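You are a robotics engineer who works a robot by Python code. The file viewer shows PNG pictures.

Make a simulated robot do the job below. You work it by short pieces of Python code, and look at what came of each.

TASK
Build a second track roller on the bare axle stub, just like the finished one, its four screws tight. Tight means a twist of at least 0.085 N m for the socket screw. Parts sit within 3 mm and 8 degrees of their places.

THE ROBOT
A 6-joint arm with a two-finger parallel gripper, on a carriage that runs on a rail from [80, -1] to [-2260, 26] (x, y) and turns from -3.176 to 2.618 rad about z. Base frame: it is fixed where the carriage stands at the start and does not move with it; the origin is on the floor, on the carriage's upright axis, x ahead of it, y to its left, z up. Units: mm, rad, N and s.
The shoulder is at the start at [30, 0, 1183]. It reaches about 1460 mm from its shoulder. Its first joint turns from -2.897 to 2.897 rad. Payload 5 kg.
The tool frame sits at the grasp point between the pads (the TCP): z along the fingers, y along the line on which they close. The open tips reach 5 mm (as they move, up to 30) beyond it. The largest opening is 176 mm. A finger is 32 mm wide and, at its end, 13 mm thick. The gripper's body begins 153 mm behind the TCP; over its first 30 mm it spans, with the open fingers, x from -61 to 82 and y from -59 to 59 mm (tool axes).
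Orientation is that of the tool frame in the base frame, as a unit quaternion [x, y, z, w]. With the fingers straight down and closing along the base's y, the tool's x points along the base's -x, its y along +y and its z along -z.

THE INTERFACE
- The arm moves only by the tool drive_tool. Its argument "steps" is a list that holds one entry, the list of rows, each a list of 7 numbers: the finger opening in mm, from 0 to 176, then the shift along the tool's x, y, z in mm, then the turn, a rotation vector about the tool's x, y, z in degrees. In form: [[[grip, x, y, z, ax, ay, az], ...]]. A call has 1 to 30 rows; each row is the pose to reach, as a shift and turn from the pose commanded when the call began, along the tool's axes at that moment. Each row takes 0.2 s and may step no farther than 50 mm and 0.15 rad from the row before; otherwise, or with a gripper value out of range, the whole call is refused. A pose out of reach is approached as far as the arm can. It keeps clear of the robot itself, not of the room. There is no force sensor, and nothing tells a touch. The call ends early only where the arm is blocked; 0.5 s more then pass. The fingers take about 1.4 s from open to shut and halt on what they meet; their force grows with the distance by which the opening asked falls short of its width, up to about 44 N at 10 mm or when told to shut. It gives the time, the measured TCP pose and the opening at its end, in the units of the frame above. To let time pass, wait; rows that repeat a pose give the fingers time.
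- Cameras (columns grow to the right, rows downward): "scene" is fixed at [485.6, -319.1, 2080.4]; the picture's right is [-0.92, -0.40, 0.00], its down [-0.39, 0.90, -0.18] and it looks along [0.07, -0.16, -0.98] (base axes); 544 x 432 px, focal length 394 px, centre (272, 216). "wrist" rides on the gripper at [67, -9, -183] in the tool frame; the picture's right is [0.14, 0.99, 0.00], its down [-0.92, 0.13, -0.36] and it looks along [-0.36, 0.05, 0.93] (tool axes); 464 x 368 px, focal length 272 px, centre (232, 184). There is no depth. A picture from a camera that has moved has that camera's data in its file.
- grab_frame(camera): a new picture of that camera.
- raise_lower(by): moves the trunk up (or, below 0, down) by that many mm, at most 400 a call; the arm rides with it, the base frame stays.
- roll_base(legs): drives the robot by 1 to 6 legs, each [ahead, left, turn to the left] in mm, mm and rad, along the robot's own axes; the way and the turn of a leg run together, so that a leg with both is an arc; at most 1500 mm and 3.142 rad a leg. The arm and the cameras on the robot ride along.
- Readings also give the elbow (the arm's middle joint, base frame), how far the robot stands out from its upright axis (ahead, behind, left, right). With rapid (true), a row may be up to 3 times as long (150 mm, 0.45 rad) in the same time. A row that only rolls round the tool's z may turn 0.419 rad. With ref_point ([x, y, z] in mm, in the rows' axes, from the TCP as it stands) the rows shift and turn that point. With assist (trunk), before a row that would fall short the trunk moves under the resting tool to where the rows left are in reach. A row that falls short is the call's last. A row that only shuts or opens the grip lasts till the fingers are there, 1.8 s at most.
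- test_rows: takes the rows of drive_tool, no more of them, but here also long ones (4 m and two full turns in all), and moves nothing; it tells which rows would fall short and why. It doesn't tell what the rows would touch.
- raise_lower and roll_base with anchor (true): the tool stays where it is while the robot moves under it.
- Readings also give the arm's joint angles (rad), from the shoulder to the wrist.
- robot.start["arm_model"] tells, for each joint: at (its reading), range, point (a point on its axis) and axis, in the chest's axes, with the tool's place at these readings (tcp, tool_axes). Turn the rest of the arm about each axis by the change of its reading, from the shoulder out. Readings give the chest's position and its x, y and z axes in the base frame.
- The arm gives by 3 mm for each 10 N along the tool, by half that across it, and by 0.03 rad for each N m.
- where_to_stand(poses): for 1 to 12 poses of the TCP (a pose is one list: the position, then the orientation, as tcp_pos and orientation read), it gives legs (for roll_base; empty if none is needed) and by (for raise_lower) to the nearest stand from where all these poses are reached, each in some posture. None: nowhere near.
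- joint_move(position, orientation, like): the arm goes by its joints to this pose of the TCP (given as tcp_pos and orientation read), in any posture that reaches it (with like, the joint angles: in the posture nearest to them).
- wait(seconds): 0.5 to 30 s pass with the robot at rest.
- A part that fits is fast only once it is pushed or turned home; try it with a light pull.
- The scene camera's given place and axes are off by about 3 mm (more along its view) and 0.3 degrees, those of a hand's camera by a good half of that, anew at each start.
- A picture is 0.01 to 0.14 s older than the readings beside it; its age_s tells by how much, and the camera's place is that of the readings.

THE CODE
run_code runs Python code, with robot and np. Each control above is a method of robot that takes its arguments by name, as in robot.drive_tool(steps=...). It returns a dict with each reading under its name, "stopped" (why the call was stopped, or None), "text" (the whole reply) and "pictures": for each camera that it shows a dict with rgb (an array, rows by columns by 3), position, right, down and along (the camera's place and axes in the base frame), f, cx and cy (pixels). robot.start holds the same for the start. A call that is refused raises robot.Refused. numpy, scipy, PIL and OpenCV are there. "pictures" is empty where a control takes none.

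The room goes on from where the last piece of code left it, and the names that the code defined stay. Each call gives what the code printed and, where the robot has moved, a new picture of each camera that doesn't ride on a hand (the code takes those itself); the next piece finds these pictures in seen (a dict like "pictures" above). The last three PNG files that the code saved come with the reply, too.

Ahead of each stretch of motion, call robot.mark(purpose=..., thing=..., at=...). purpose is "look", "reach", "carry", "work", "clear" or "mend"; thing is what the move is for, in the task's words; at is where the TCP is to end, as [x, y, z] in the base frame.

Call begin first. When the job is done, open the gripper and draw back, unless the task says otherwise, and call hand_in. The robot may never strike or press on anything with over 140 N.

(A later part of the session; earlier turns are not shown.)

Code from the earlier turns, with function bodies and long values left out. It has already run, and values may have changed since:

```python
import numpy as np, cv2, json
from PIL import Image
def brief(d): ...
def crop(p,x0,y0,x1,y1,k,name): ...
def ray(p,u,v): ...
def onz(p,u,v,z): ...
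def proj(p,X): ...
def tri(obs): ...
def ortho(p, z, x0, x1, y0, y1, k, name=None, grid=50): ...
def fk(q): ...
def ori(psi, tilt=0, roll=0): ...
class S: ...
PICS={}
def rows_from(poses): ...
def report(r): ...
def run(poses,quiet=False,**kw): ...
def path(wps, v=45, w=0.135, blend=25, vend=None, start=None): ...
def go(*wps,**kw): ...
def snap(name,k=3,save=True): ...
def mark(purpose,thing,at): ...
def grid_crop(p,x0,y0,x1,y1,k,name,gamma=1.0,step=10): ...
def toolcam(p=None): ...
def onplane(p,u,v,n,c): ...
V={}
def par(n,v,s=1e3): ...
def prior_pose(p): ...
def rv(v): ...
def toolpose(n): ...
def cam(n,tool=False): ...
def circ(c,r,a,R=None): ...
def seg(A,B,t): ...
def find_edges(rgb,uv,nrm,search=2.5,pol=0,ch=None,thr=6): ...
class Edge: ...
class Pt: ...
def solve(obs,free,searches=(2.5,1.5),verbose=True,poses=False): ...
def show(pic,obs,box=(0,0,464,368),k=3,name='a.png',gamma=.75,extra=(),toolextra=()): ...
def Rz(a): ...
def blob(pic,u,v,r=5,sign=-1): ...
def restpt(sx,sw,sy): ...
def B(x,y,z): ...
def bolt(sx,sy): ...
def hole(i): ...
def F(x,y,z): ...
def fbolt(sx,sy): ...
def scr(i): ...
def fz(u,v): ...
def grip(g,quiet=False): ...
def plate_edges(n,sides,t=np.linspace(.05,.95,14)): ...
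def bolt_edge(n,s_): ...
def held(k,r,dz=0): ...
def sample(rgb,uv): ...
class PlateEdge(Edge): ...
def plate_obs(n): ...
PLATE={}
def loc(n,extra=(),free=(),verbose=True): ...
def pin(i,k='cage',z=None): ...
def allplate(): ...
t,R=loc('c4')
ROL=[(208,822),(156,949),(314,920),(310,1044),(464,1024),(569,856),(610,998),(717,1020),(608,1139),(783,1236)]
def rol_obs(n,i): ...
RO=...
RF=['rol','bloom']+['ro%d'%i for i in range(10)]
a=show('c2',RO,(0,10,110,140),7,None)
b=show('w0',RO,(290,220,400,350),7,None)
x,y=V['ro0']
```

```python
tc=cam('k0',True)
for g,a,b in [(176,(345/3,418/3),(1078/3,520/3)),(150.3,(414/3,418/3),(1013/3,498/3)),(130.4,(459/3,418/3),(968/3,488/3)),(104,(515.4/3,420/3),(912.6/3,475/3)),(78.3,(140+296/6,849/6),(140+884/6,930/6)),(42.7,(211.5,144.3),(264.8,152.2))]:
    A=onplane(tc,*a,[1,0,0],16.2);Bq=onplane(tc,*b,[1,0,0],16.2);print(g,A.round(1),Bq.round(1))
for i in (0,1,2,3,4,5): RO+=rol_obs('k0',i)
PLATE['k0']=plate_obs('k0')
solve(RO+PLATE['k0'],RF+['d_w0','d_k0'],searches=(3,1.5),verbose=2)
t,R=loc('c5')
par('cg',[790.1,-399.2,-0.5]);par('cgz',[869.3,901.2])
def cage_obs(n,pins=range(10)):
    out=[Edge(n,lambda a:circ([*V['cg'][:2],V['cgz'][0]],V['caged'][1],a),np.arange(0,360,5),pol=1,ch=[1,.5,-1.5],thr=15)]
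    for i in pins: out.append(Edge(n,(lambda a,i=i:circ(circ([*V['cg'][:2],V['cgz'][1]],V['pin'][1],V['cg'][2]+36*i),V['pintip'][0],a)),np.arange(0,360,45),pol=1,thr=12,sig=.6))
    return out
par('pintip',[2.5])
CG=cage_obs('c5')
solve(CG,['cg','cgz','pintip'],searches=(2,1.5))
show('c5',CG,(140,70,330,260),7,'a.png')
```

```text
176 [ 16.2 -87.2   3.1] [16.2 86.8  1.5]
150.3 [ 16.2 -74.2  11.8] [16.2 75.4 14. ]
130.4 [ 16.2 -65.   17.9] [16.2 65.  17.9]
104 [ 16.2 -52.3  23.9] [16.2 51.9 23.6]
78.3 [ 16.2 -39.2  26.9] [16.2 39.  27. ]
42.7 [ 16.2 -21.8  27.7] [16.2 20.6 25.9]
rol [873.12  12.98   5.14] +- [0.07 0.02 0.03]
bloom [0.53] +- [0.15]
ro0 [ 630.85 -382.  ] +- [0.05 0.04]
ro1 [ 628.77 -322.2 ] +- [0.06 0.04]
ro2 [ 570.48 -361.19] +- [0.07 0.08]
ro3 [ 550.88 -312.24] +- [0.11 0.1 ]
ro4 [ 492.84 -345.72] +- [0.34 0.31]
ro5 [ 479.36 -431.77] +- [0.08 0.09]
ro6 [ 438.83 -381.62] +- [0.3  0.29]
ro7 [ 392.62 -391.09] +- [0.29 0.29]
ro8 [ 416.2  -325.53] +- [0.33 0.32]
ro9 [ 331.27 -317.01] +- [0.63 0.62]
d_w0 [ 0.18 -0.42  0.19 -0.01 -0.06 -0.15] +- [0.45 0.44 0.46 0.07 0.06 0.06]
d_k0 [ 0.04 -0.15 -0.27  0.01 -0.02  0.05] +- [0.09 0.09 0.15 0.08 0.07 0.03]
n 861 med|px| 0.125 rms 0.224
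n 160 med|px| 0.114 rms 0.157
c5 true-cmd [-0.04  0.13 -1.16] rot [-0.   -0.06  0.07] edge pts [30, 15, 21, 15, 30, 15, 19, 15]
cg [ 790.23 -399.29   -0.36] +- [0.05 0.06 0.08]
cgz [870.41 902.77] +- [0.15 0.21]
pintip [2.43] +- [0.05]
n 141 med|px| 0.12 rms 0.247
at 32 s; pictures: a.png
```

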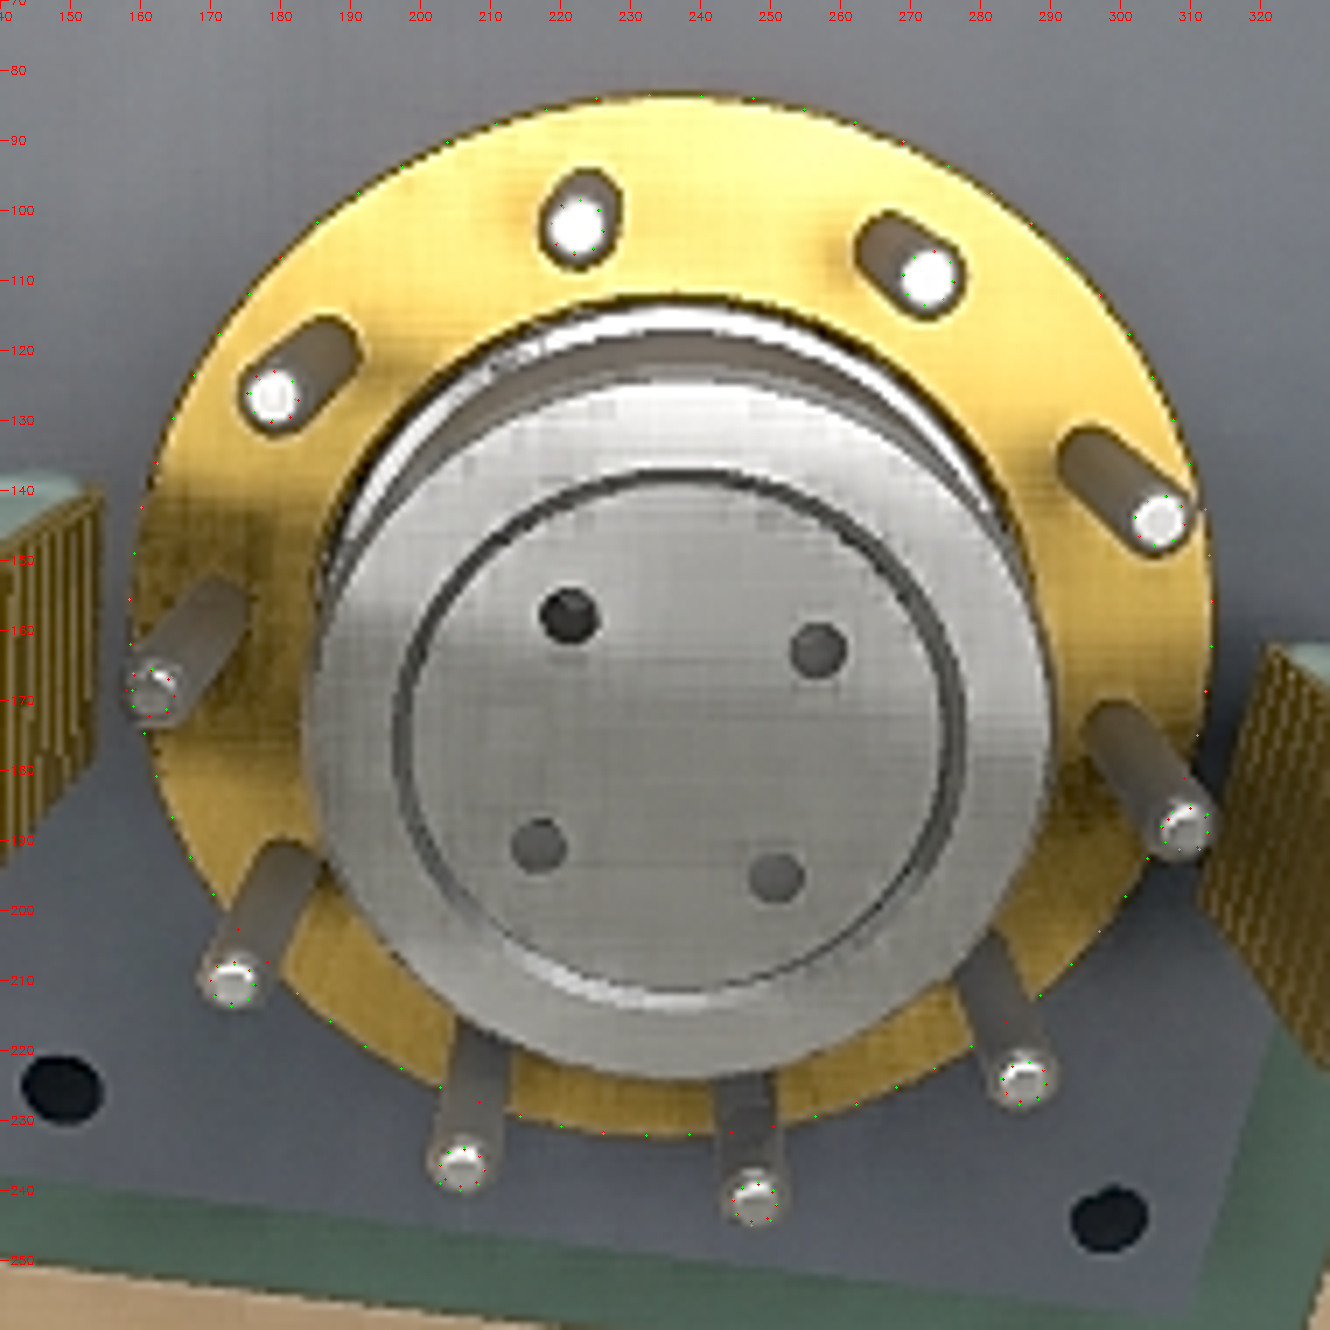

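```python
def pinxy(k,out=0.2): return circ([*V['cg'][:2],0],V['pin'][1]+out,V['cg'][2]+36*k)[:2]
par('h_rol',[0,0,20,0,0],[5,5,5,1e-3,1e-3])
def held_roller(n):
    V['h_rol'][:3]=[0,0,20]
    H=[Edge(n,held('h_rol',lambda:V['rol'][1]),np.arange(0,360,10),tool=True,pol=-1,ch=[0,0,1],thr=12),Edge(n,held('h_rol',lambda:V['rol'][2]),np.arange(0,360,20),tool=True,pol=1,ch=[0,0,1],thr=12)]
    solve(H,['h_rol'],searches=(3,1.5));return H
x,y=V['ro0']
go(([x,y,893.5],None,40,9))
grip(17)
snap('k1',save=False)
px,py=pinxy(0)
mark('carry','first roller',[px,py,932.5])
go(([x,y,915],None,None,18),([x+25,y-2,960],None,None,40),([px-12,py,970],None,None,45),([px,py,965],None,None,14),([px,py,951],None,None,8))
snap('k2')
t,R=loc('k2');H=held_roller('k2')
print('roller bottom',t+R@(V['h_rol'][:3]+[0,0,24.4]),'pin',pinxy(0))
show('k2',H+PLATE['k2'],(130,20,350,240),6,'a.png',extra=[circ([*V['cg'][:2],902],53.33,V['cg'][2]+36*np.arange(10))])
```

```text
t 33.2 cmd [ 630.9 -382.   893.5] meas-cmd [-1.  -0.4  0.1] fk-cmd [-1.3  1.1 -0.7] rot [0.06 0.22 0.2 ] grip 39.8 q [0.565, 0.74, 0.0, 1.962, -0.005, 0.445, -0.042] trunk [-150.0, 200.0] 
t 34.3 cmd [ 630.9 -382.   893.5] meas-cmd [-1.1 -0.4  0.3] fk-cmd [-1.2 -0.3 -0.2] rot [0.09 0.33 0.2 ] grip 24.9 q [0.567, 0.74, 0.0, 1.96, -0.003, 0.447, -0.044] trunk [-150.0, 200.0] 
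t 36.8 cmd [ 843.8 -399.6  951. ] meas-cmd [ 0.3 -0.6 -0.9] fk-cmd [ 0.7 -0.4  0.4] rot [0.09 0.33 0.2 ] grip 24.9 q [0.456, 0.876, 0.0, 1.424, -0.002, 0.845, 0.065] trunk [-150.0, 200.0] 
n 101 med|px| 0.058 rms 0.099
k2 true-cmd [ 0.46 -0.24 -0.61] rot [0.03 0.19 0.22] edge pts [25, 15, 8, 0, 24, 15, 14, 0]
h_rol [-1.53  0.42 22.08 -0.   -0.  ] +- [0.38 0.13 1.22 0.   0.  ]
n 45 med|px| 0.382 rms 0.637
roller bottom [ 845.59776439 -400.23850195  903.9010148 ] pin [ 843.75082188 -399.63200984]
at 37 s; pictures: scene, k2.png, a.png
```

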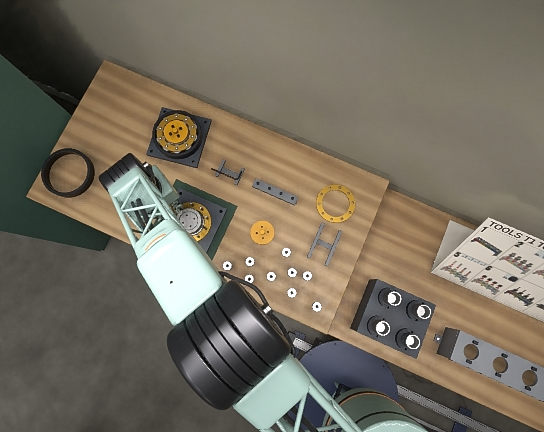

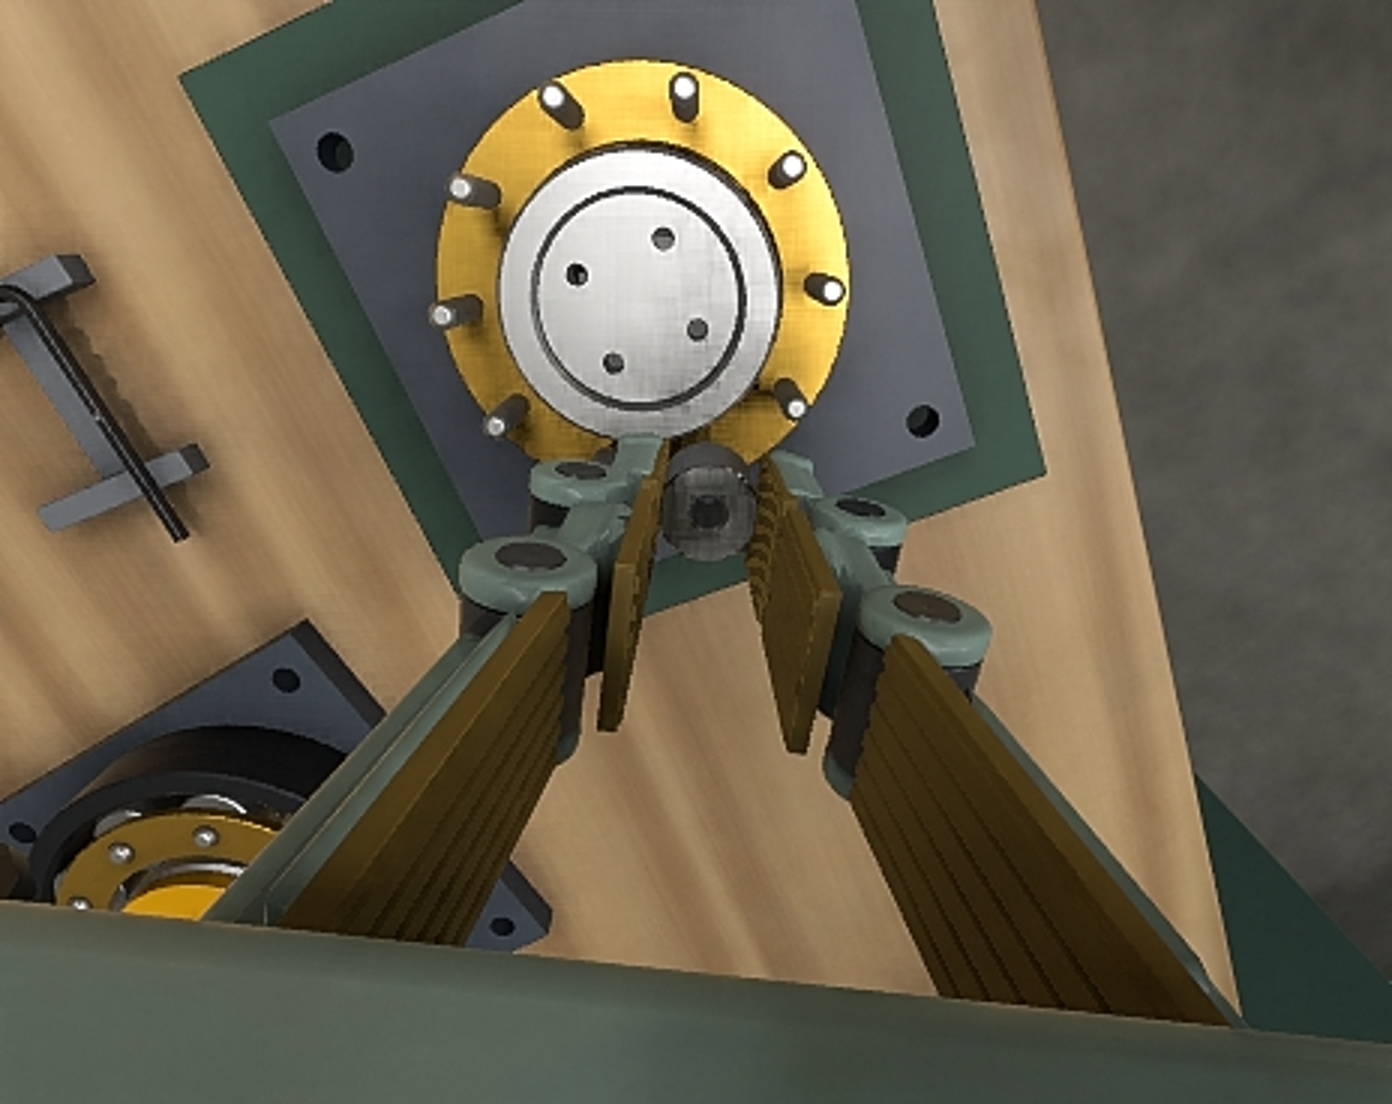

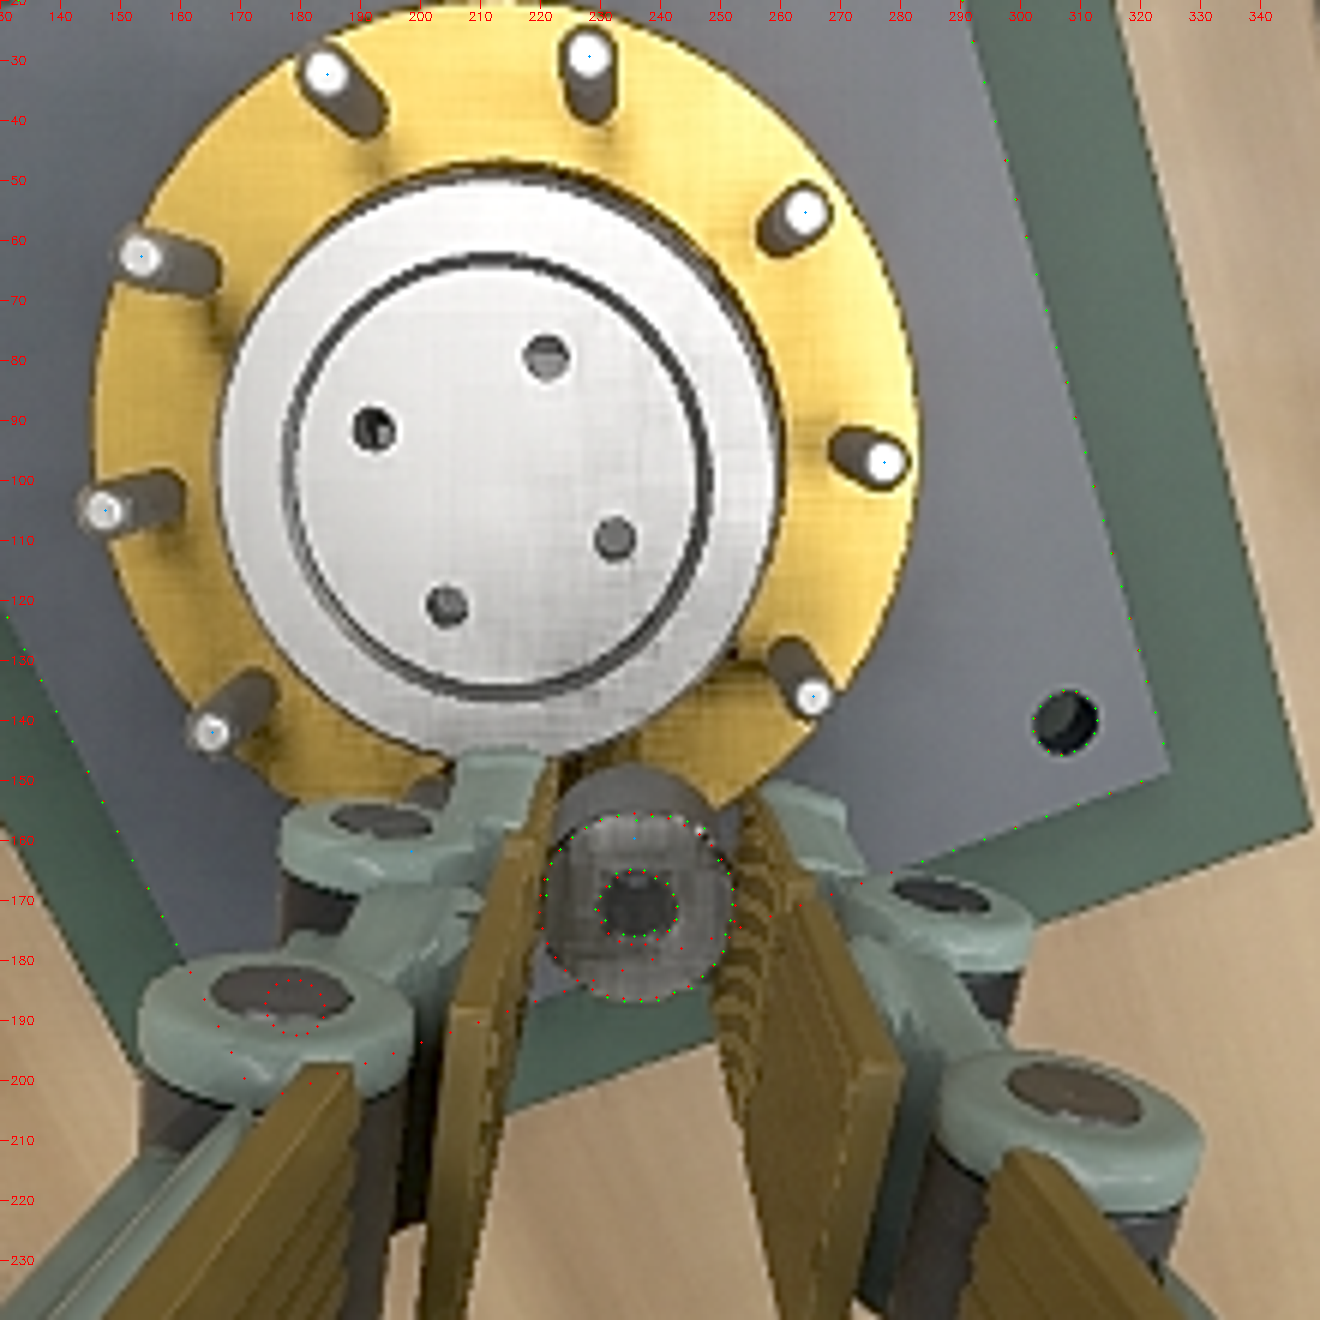

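```python
def held_roller(ns,z):
    par('h_rol',[0,0,z,0,0],[5,.4,.15,1e-3,1e-3]);H=[]
    for n in ns: H+=[Edge(n,held('h_rol',lambda:V['rol'][1]),np.arange(0,360,10),tool=True,pol=-1,ch=[0,0,1],thr=14),Edge(n,held('h_rol',lambda:V['rol'][2]),np.arange(0,360,20),tool=True,pol=1,ch=[0,0,1],thr=14)]
    solve(H,['h_rol'],searches=(3,1.5));return H
H=held_roller(['k1'],toolpose('k1')[0][2]-V['rol'][0])
print('roller bottom',t+R@(V['h_rol'][:3]+[0,0,24.4]),'pin',pinxy(0))
bot=[circ(V['h_rol'][:3]+[0,0,24.4],13.1,np.arange(-90,91,10))]
for e in H: pass
a=show('k1',H,(205,135,270,200),11,None,toolextra=bot);b=show('k2',[],(205,135,270,200),11,None,gamma=.55,toolextra=bot+[circ(V['h_rol'][:3],13,np.arange(0,360,15))])
Image.fromarray(np.hstack([a,b])).save('a.png')
```

```text
h_rol [-0.89  0.2  20.42  0.   -0.  ] +- [0.09 0.07 0.15 0.   0.  ]
n 54 med|px| 0.234 rms 0.353
roller bottom [ 844.93299165 -400.10847946  905.57074395] pin [ 843.75082188 -399.63200984]
at 37 s; pictures: a.png
```

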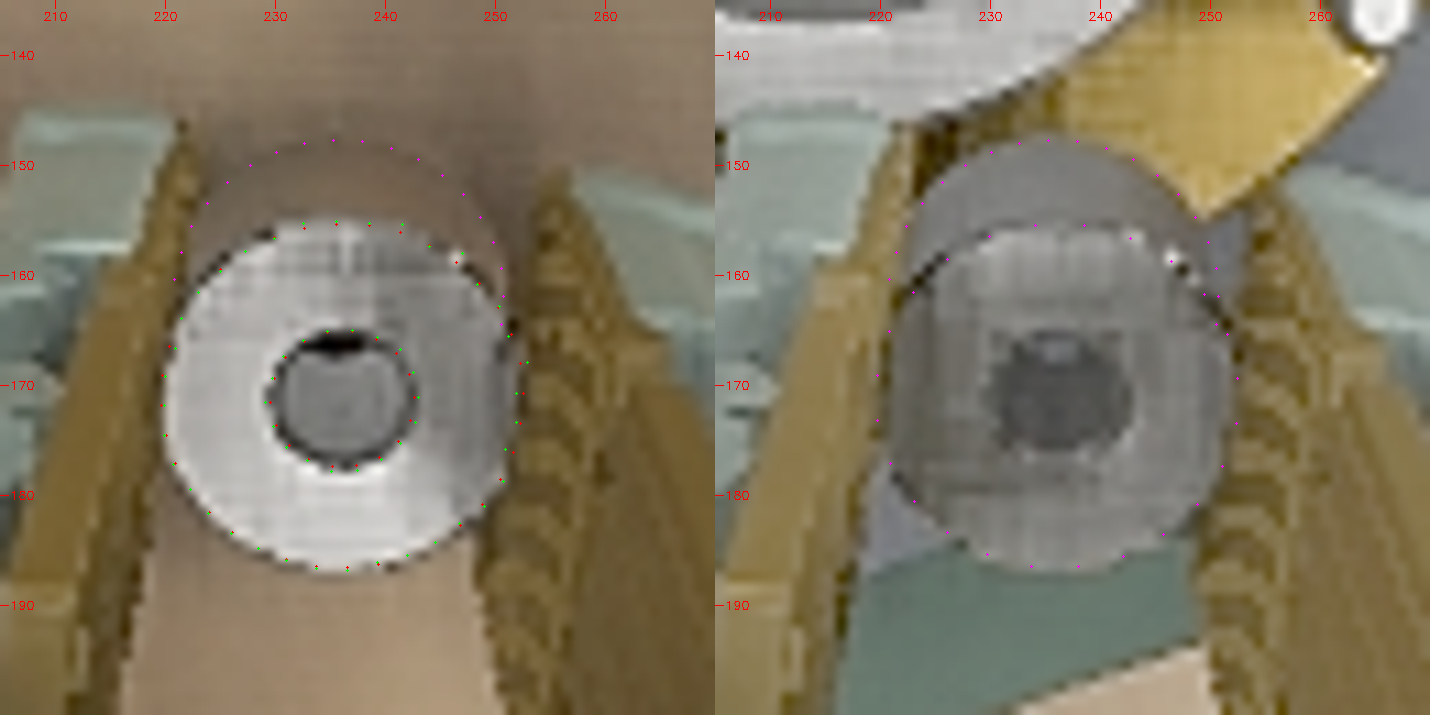

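```python
d=pinxy(0)-(t+R@(V['h_rol'][:3]+[0,0,24.4]))[:2];px,py=S.p[:2]+d
go(([px,py,949],None,None,2.5),([px,py,943],None,None,4),([px,py,933],None,None,6))
snap('k3',save=False)
t,R=loc('k3')
print('roller bottom',t+R@(V['h_rol'][:3]+[0,0,24.4]),'pin',pinxy(0))
show('k3',[],(130,20,350,240),6,'a.png',extra=[circ([*V['cg'][:2],902],53.33,V['cg'][2]+36*np.arange(10))],toolextra=[circ(V['h_rol'][:3],13,np.arange(0,360,15))])
```

```text
t 38.2 cmd [ 842.6 -399.2  933. ] meas-cmd [-1.1 -0.2 -0.6] fk-cmd [-0.2  0.2 -0.3] rot [0.09 0.33 0.2 ] grip 24.9 q [0.456, 0.892, 0.0, 1.435, -0.002, 0.82, 0.065] trunk [-150.0, 200.0] 
n 100 med|px| 0.044 rms 0.128
k3 true-cmd [-0.18  0.2   0.09] rot [0.03 0.22 0.22] edge pts [24, 15, 9, 0, 24, 15, 13, 0]
roller bottom [ 843.0847867  -399.19546523  888.27404901] pin [ 843.75082188 -399.63200984]
at 38 s; pictures: scene, a.png
```

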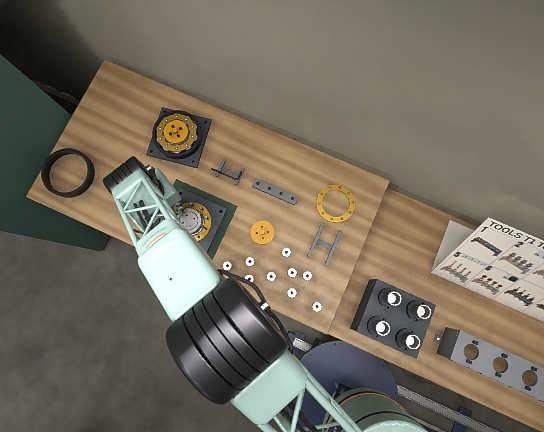

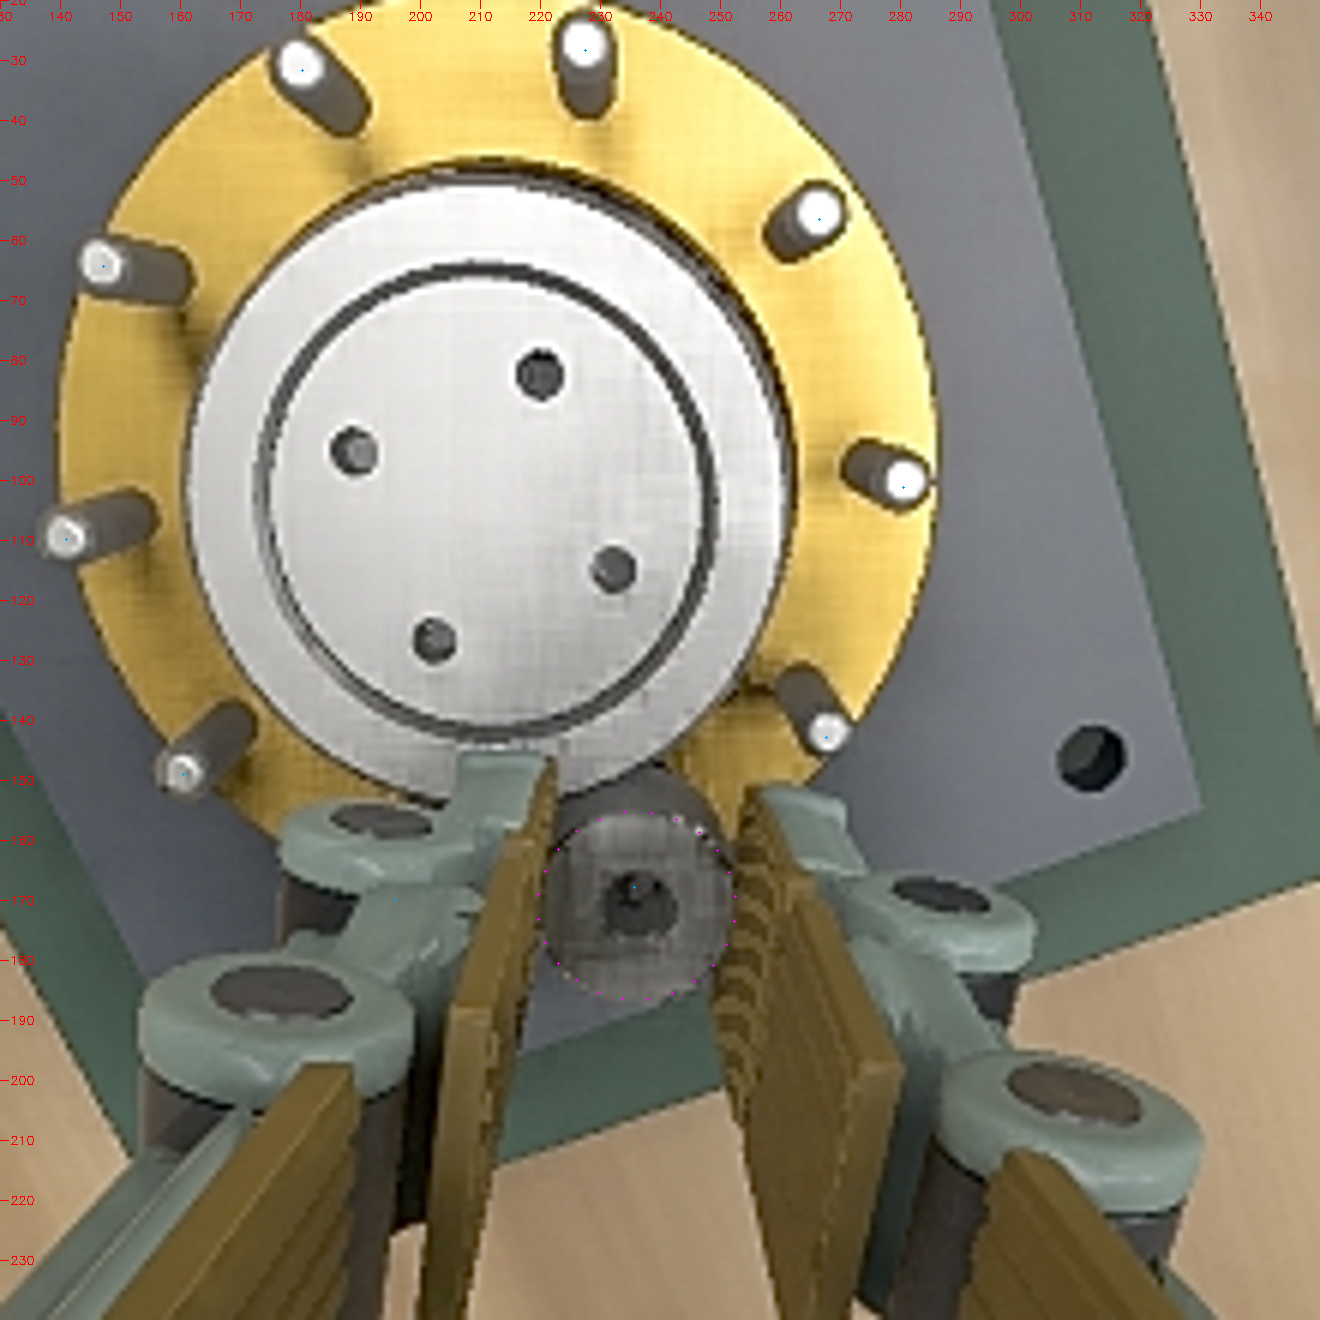

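```python
def track_cage(n,verbose=False):
    c=cam(n);P=proj(c,circ([*V['cg'][:2],V['cgz'][1]],V['pin'][1],V['cg'][2]+36*np.arange(10)))
    pins=[i for i in range(10) if 6<P[i,1] and (P[i,1]<139 or (abs(P[i,0]-236)>75 and P[i,1]<165))]
    old=V['cg'].copy();par('cg',old,[1,1,1.0]);CG=cage_obs(n,pins)[1:]
    if CG: solve(CG,['cg'],searches=(2,1.2),verbose=verbose)
    print('cage',V['cg'].round(2),'pins used',pins,[int(o.ok.sum()) for o in CG]);return CG
V['cgz'][1]=902.3
def release_roller(tag):
    mark('clear','roller',S.p+[0,0,20])
    grip(38,quiet=True);snap(tag+'d',save=False)
    loc(tag+'d',verbose=False);CG=track_cage(tag+'d')
    return show(tag+'d',CG,(110,10,370,270),3,None,toolextra=[])
def fetch_roller(i,tag,psi=150):
    x,y=V['ro%d'%i];p=S.p.copy();u=np.array([x,y])-p[:2];L=np.linalg.norm(u);u/=L
    mark('reach','roller',[x,y,893.5])
    go((p+[0,0,14],None,40,16),([*(p[:2]+u*35),953],None,42,38),([*(p[:2]+u*(L-14)),928],ori(psi),42,45),([x,y,914],None,42,15),([x,y,893.5],None,40,9))
    r=grip(17,quiet=True);snap(tag+'a',save=False)
    assert 23<r['grip_width']<28,r['grip_width']
    z=toolpose(tag+'a')[0][2]-V['rol'][0]
    H=held_roller([tag+'a'],z);return H
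def carry_roller(k,tag):
    off=(S.R@V['h_rol'][:3])[:2];px,py=pinxy(k)-off;p=S.p.copy();u=np.array([px,py])-p[:2];L=np.linalg.norm(u);u/=L
    zt=933
    mark('carry','roller',[px,py,zt])
    go((p+[0,0,22],None,None,18),([*(p[:2]+u*25),958],None,None,40),([*(p[:2]+u*(L-12)),970],None,None,45),([px,py,965],None,None,13),([px,py,951],None,None,8),([px,py,944],None,None,4),([px,py,zt],None,None,6))
    snap(tag+'c',save=False);t,R=loc(tag+'c',verbose=False)
    print('roller bottom',(t+R@(V['h_rol'][:3]+[0,0,24.4])).round(2),'pin',pinxy(k).round(2))
    return t[2]-zt,show(tag+'c',[],(110,10,370,270),3,None,toolextra=[circ(V['h_rol'][:3],13,np.arange(0,360,15))])
a=release_roller('k0')
H=fetch_roller(1,'k1');b=show('k1a',H,(110,10,370,270),3,None)
Image.fromarray(np.hstack([a,b])).save('a.png')
```

```text
k0d true-cmd [-0.29  0.28 -0.82] rot [0.04 0.15 0.2 ] edge pts [23, 15, 15, 0, 24, 15, 13, 0]
cage [ 789.72 -399.06   -0.15] pins used [2, 3, 4, 5, 6, 7, 8] [8, 8, 8, 8, 8, 8, 8]
t 41.9 cmd [ 628.8 -322.2  893.5] meas-cmd [ 0.2  0.1 -0.6] fk-cmd [ 0.5 -0.5 -1.2] rot [-0.03 -0.11 -0.02] grip 40.7 q [0.494, 0.716, 0.0, 2.037, 0.0, 0.387, 0.03] trunk [-150.0, 200.0] 
h_rol [ 0.41  0.17 19.76  0.   -0.  ] +- [0.08 0.07 0.15 0.   0.  ]
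n 51 med|px| 0.177 rms 0.302
at 43 s; pictures: scene, a.png
```

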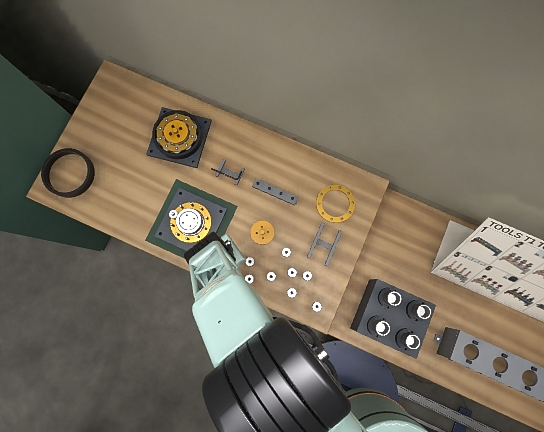

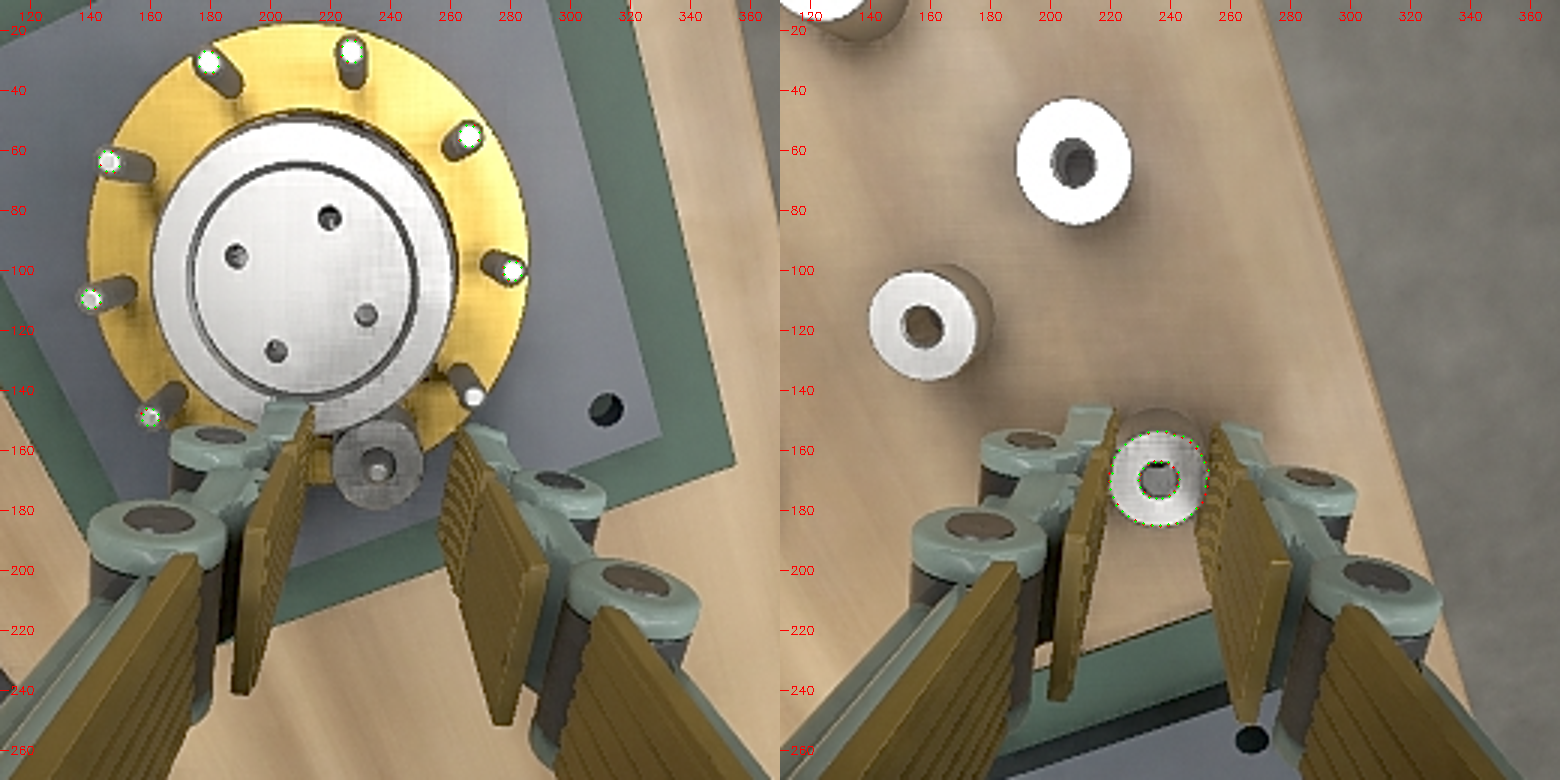

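```python
def pinxy(k,out=0.15):
    c=0.6*V['cg'][:2]+0.4*V['base'][:2];a=0.7*V['cg'][2]+0.3*V['base'][2]
    return circ([*c,0],V['pin'][1]+out,a+36*k)[:2]
dz,a=carry_roller(1,'k1');print(dz)
Image.fromarray(a).save('a.png')
```

```text
t 46.3 cmd [ 833.6 -368.2  933. ] meas-cmd [-0.1 -0.2 -0.9] fk-cmd [0.4 0.5 0.5] rot [ 0.    0.   -0.02] grip 25.3 q [0.429, 0.862, 0.0, 1.506, 0.0, 0.771, 0.094] trunk [-150.0, 200.0] 
k1c true-cmd [-0.47  0.4  -0.41] rot [ 0.07 -0.04  0.02] edge pts [29, 15, 6, 5, 27, 6, 23, 11]
roller bottom [ 832.92 -367.44  888.44] pin [ 833.35 -367.88]
-0.40739422039052897
at 46 s; pictures: scene, a.png
```

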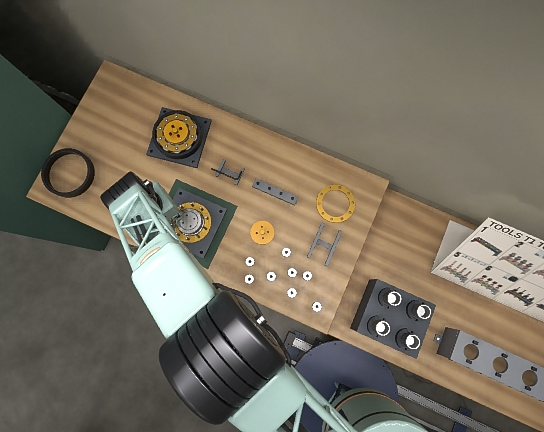

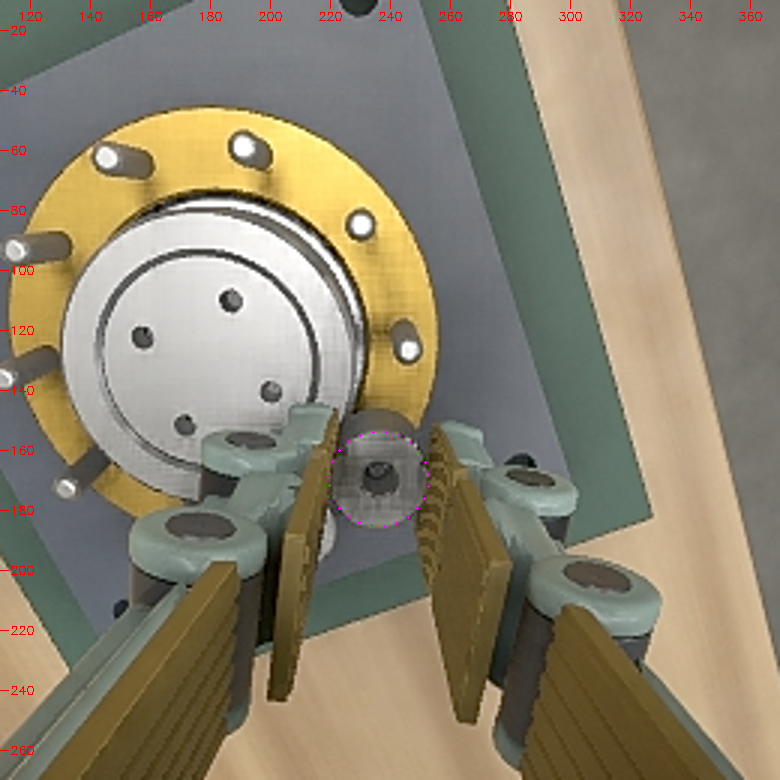

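```python
def check_held(n):
    z0=V['h_rol'][:3].copy();par('h_chk',[*z0,0,0],[3,3,10,1e-3,1e-3])
    H=[Edge(n,held('h_chk',lambda:V['rol'][1]),np.arange(0,360,10),tool=True,thr=8),Edge(n,held('h_chk',lambda:V['rol'][2]),np.arange(0,360,20),tool=True,pol=1,ch=[0,0,1],thr=8)]
    solve(H,['h_chk'],searches=(3,1.5),verbose=False);c=cam(n,True)
    d=proj(c,V['h_chk'][:3])-proj(c,z0);print('in-hand shift px',d.round(2));return np.linalg.norm(d)
def cycle(i,k,tag):
    fetch_roller(i,tag);dz,a=carry_roller(k,tag);sh=check_held(tag+'c')
    if dz>1.8 or sh>1.8:
        Image.fromarray(a).save('a.png');raise RuntimeError('roller not down: %.1f %.1f'%(dz,sh))
    return release_roller(tag)
print(check_held('k1c'))
ims=[release_roller('k1')]
for i,k in ((2,9),(3,2),(4,8)): ims.append(cycle(i,k,'k%d'%i))
Image.fromarray(np.vstack([np.hstack(ims[:2]),np.hstack(ims[2:])])).save('a.png')
```

```text
in-hand shift px [ 0.01 -0.1 ]
0.1002374842898104
k1d true-cmd [-0.38  0.36 -0.74] rot [ 0.05 -0.08  0.01] edge pts [26, 15, 10, 0, 27, 4, 23, 11]
cage [ 789.68 -398.97    0.01] pins used [2, 3, 4, 5, 6, 7] [8, 8, 8, 8, 8, 8]
t 50.0 cmd [ 570.5 -361.2  893.5] meas-cmd [-0.3 -1.6  0.8] fk-cmd [-1.5 -0.9  0.7] rot [-0.11  0.03  0.2 ] grip 40.3 q [0.592, 0.691, 0.0, 2.107, 0.002, 0.344, -0.072] trunk [-150.0, 200.0] 
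h_rol [ 0.49  0.19 21.03  0.   -0.  ] +- [0.08 0.07 0.15 0.   0.  ]
n 53 med|px| 0.145 rms 0.28
t 54.2 cmd [ 833.4 -431.   933. ] meas-cmd [ 0.2 -0.2  0.8] fk-cmd [0.6 0.7 0.4] rot [-0.03 -0.11  0.2 ] grip 25.5 q [0.492, 0.897, 0.0, 1.421, 0.002, 0.822, 0.028] trunk [-150.0, 200.0] 
k2c true-cmd [-0.    0.06 -0.6 ] rot [ 0.   -0.09  0.09] edge pts [19, 15, 17, 0, 23, 15, 11, 0]
roller bottom [ 833.15 -430.54  886.97] pin [ 833.08 -430.61]
in-hand shift px [ 0.04 -0.35]
k2d true-cmd [0.33 0.5  0.12] rot [-0.06 -0.1   0.08] edge pts [19, 15, 19, 6, 23, 15, 11, 0]
cage [ 789.76 -398.87    0.01] pins used [1, 2, 3, 4, 5, 6, 7] [8, 8, 8, 8, 8, 8, 8]
t 57.9 cmd [ 550.9 -312.2  893.5] meas-cmd [-0.6 -1.3  0.1] fk-cmd [ 0.2 -0.6  0.4] rot [-0.14 -0.08  0.2 ] grip 40.2 q [0.541, 0.663, 0.0, 2.203, 0.002, 0.272, -0.021] trunk [-150.0, 200.0] 
h_rol [ 0.06  0.16 20.28 -0.   -0.  ] +- [0.08 0.07 0.15 0.   0.  ]
n 54 med|px| 0.146 rms 0.232
t 62.4 cmd [ 806.6 -348.4  933. ] meas-cmd [-0.  -1.9  0.2] fk-cmd [ 0.5 -0.   0.4] rot [-0.03 -0.11  0.2 ] grip 26.8 q [0.422, 0.824, 0.0, 1.6, 0.002, 0.714, 0.099] trunk [-150.0, 200.0] 
k3c true-cmd [-0.47 -0.58 -0.52] rot [ 0.02 -0.12  0.05] edge pts [25, 15, 10, 0, 20, 0, 30, 15]
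roller bottom [ 806.26 -348.75  887.81] pin [ 806.64 -348.18]
in-hand shift px [0.03 0.06]
k3d true-cmd [-0.47 -0.77 -1.1 ] rot [ 0.08 -0.14  0.02] edge pts [23, 15, 14, 0, 19, 0, 30, 15]
cage [ 789.69 -398.96    0.04] pins used [3, 4, 5, 6] [8, 8, 8, 8]
t 66.0 cmd [ 492.8 -345.7  893.5] meas-cmd [-0.  -0.9  0.5] fk-cmd [-0.2 -0.4  0.5] rot [0.   0.   0.09] grip 39.8 q [0.642, 0.646, 0.0, 2.265, -0.002, 0.232, -0.119] trunk [-150.0, 200.0] 
h_rol [ 0.52  0.17 20.58  0.   -0.  ] +- [0.08 0.07 0.15 0.   0.  ]
n 54 med|px| 0.153 rms 0.307
t 70.6 cmd [ 806.7 -450.4  933. ] meas-cmd [ 0.1 -0.4  0.1] fk-cmd [0.3 0.4 0. ] rot [0.   0.   0.09] grip 26.8 q [0.525, 0.881, 0.0, 1.461, 0.0, 0.801, -0.005] trunk [-150.0, 200.0] 
k4c true-cmd [-0.37 -0.43 -0.37] rot [0.01 0.04 0.12] edge pts [21, 15, 19, 15, 26, 15, 20, 5]
roller bottom [ 805.91 -450.37  887.65] pin [ 806.31 -449.95]
in-hand shift px [ 0.08 -0.05]
k4d true-cmd [-0.55 -0.75 -0.11] rot [-0.    0.02  0.11] edge pts [22, 15, 19, 15, 26, 15, 20, 5]
cage [ 789.56 -399.06   -0.06] pins used [1, 2, 3, 4, 5, 6, 7] [8, 8, 8, 8, 8, 8, 8]
at 71 s; pictures: scene, a.png
```

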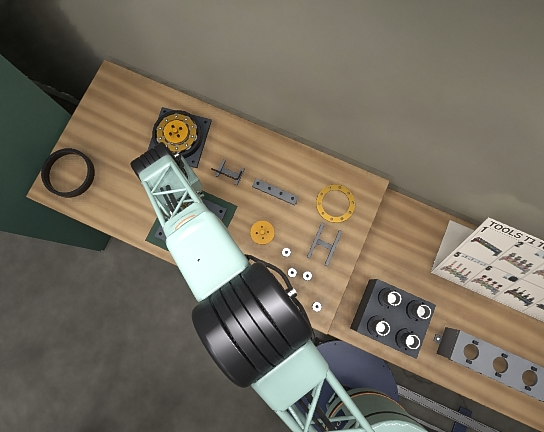

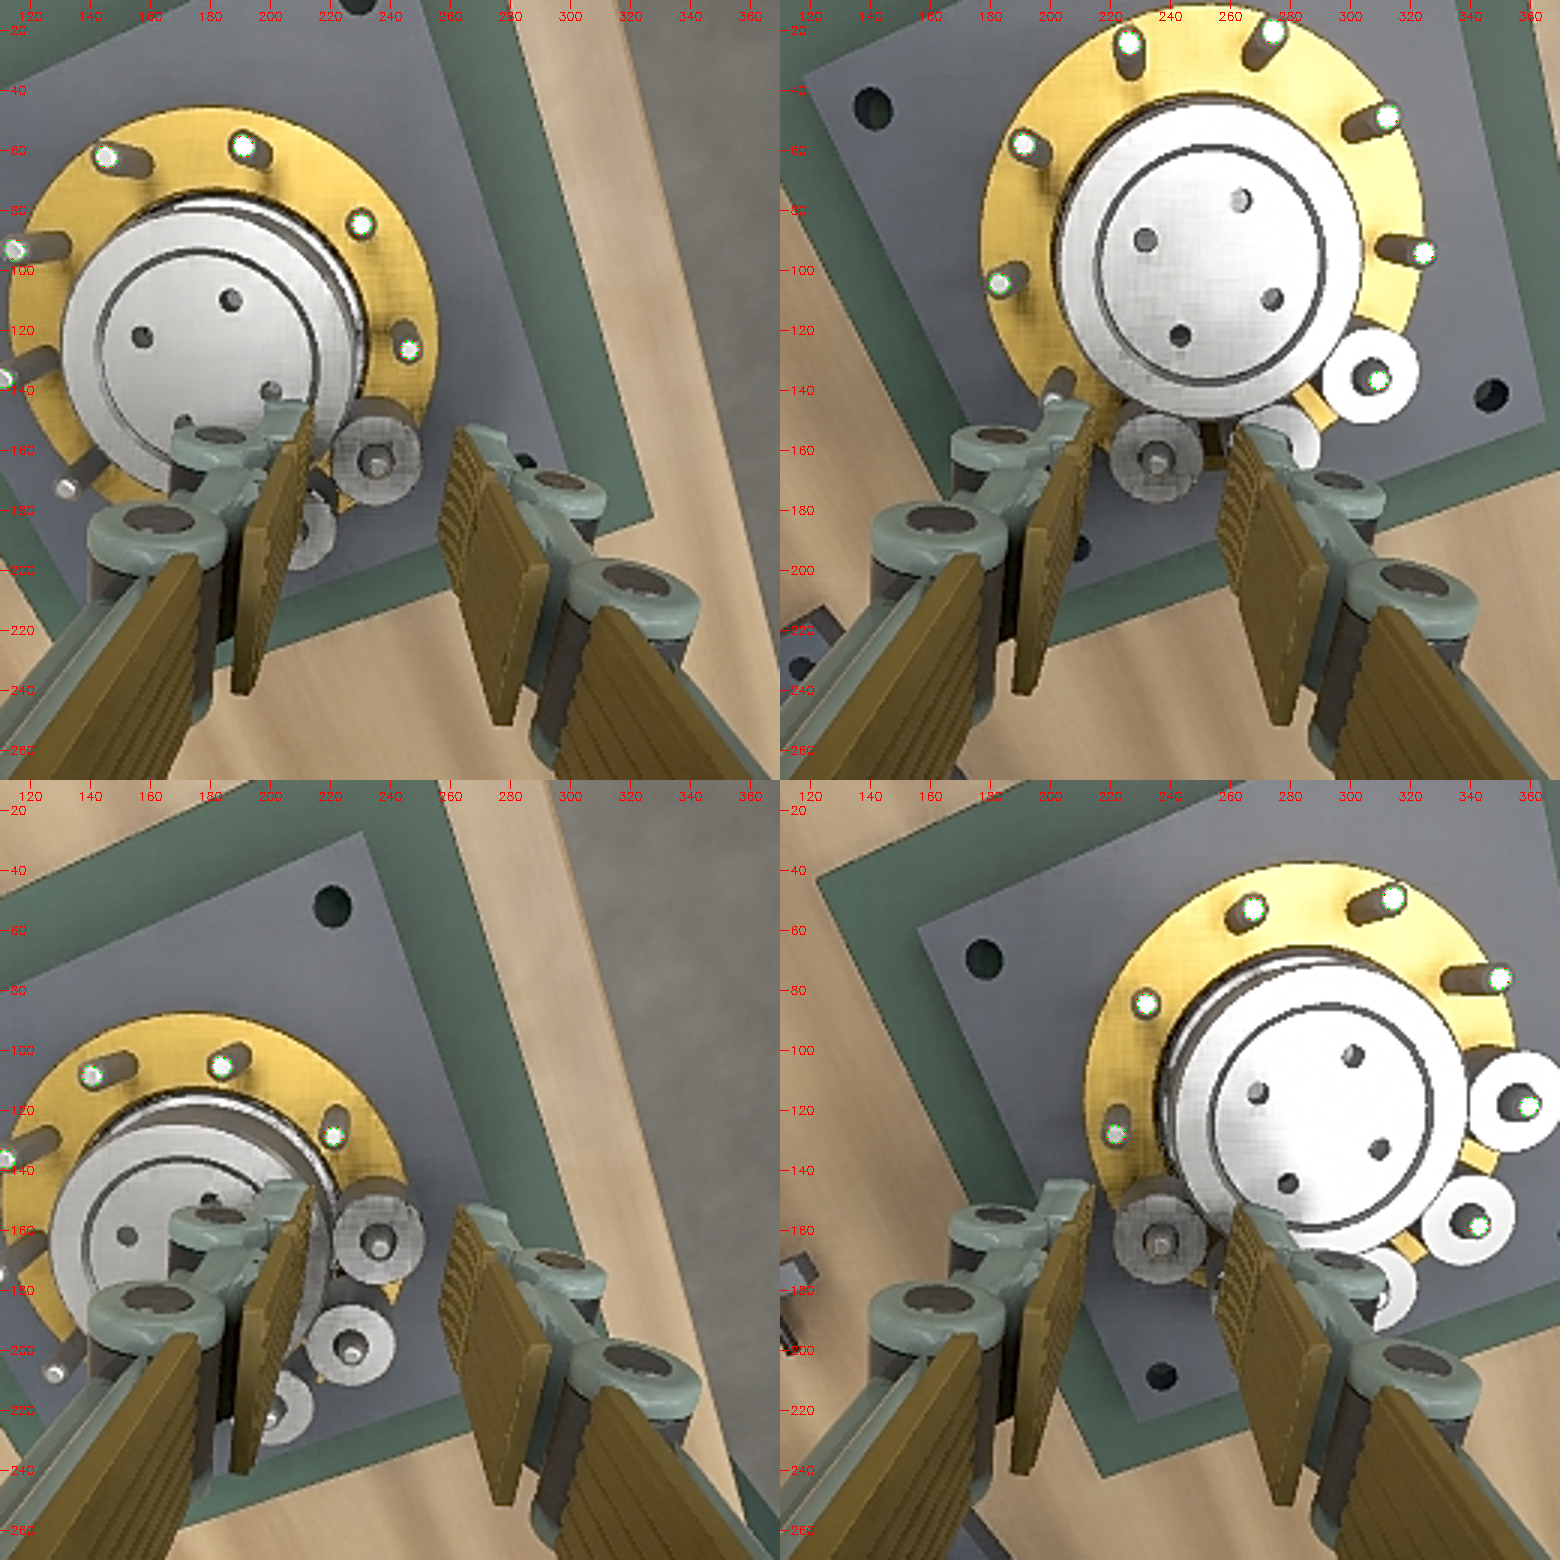

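```python
x,y=V['ro9'];print(robot.test_rows(steps=[rows_from([([x,y,930],ori(150),40),([x,y,893],ori(150),40)])])['text'])
ims=[]
for i,k in ((5,7),(6,3),(8,4)): ims.append(cycle(i,k,'k%d'%i))
ims.append(show('k8a',[],(110,10,370,270),3,None))
Image.fromarray(np.vstack([np.hstack(ims[:2]),np.hstack(ims[2:])])).save('a.png')
```

```text
every row is in reach
t 74.2 cmd [ 479.4 -431.8  893.5] meas-cmd [ 1.4 -0.1 -0.5] fk-cmd [ 1.2 -0.4 -0.1] rot [ 0.08 -0.14  0.09] grip 40.6 q [0.766, 0.675, 0.0, 2.164, 0.009, 0.302, -0.253] trunk [-150.0, 200.0] 
h_rol [ 0.7   0.22 19.86  0.    0.  ] +- [0.08 0.07 0.15 0.   0.  ]
n 53 med|px| 0.176 rms 0.277
t 78.7 cmd [ 773.6 -450.4  933. ] meas-cmd [ 0.5 -1.2 -0.5] fk-cmd [ 0.5 -0.6 -0.4] rot [ 0.14  0.08 -0.02] grip 27.1 q [0.545, 0.848, 0.0, 1.543, 0.0, 0.752, -0.021] trunk [-150.0, 200.0] 
k5c true-cmd [ 0.36 -0.6  -0.93] rot [ 0.07 -0.01  0.06] edge pts [21, 15, 16, 15, 30, 15, 30, 15]
roller bottom [ 773.5  -450.45  887.81] pin [ 773.12 -449.9 ]
in-hand shift px [-0.01 -0.06]
k5d true-cmd [ 0.21  0.33 -1.1 ] rot [0.07 0.04 0.07] edge pts [22, 15, 15, 15, 30, 15, 30, 15]
cage [ 789.55 -399.15   -0.03] pins used [2, 3, 4, 5, 6] [8, 8, 8, 8, 8]
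t 82.8 cmd [ 438.8 -381.6  893.5] meas-cmd [-0.9 -0.3  0.6] fk-cmd [-0.4  0.8  0.7] rot [0.   0.   0.09] grip 40.7 q [0.752, 0.635, 0.0, 2.307, 0.012, 0.201, -0.241] trunk [-150.0, 200.0] 
h_rol [-0.46  0.15 20.57 -0.    0.  ] +- [0.08 0.08 0.15 0.   0.  ]
n 50 med|px| 0.159 rms 0.291
t 88.0 cmd [ 773.  -348.1  933. ] meas-cmd [-0.2  0.9 -1.2] fk-cmd [ 0.2  0.8 -0.3] rot [0.   0.   0.09] grip 24.8 q [0.438, 0.792, 0.0, 1.682, 0.003, 0.668, 0.082] trunk [-150.0, 200.0] 
k6c true-cmd [-0.36  0.18 -0.73] rot [ 0.03 -0.05  0.04] edge pts [16, 15, 12, 0, 14, 0, 30, 15]
roller bottom [ 773.17 -348.05  887.3 ] pin [ 773.48 -348.25]
in-hand shift px [-0.09 -0.18]
k6d true-cmd [-0.1   0.42 -0.4 ] rot [ 0.11 -0.04  0.04] edge pts [14, 15, 18, 0, 13, 0, 30, 15]
cage [ 789.46 -399.08   -0.1 ] pins used [5] [8]
t 91.9 cmd [ 416.2 -325.5  893.5] meas-cmd [0.  0.3 0.3] fk-cmd [-0.2 -0.4  0.9] rot [-0.22  0.06 -0.02] grip 40.5 q [0.7, 0.609, 0.0, 2.423, -0.017, 0.108, -0.159] trunk [-150.0, 200.0] 
h_rol [ 0.11  0.16 21.08  0.    0.  ] +- [0.08 0.07 0.15 0.   0.  ]
n 53 med|px| 0.117 rms 0.262
t 96.3 cmd [ 746.7 -367.7  933. ] meas-cmd [-0.1 -1.  -0.9] fk-cmd [-1.3 -0.2 -0.7] rot [-0.17 -0.19 -0.02] grip 24.8 q [0.475, 0.775, 0.0, 1.726, 0.0, 0.639, 0.051] trunk [-150.0, 200.0] 
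k8c true-cmd [-0.49 -0.38 -0.51] rot [-0.1  -0.16 -0.01] edge pts [15, 15, 15, 15, 16, 0, 30, 15]
roller bottom [ 746.3  -367.96  887.01] pin [ 746.65 -367.5 ]
in-hand shift px [ 0.19 -0.06]
k8d true-cmd [-1.22  0.06 -0.2 ] rot [-0.04 -0.23 -0.04] edge pts [17, 15, 17, 15, 13, 0, 30, 15]
cage [ 789.46 -399.08   -0.1 ] pins used [] []
at 97 s; pictures: scene, a.png
```

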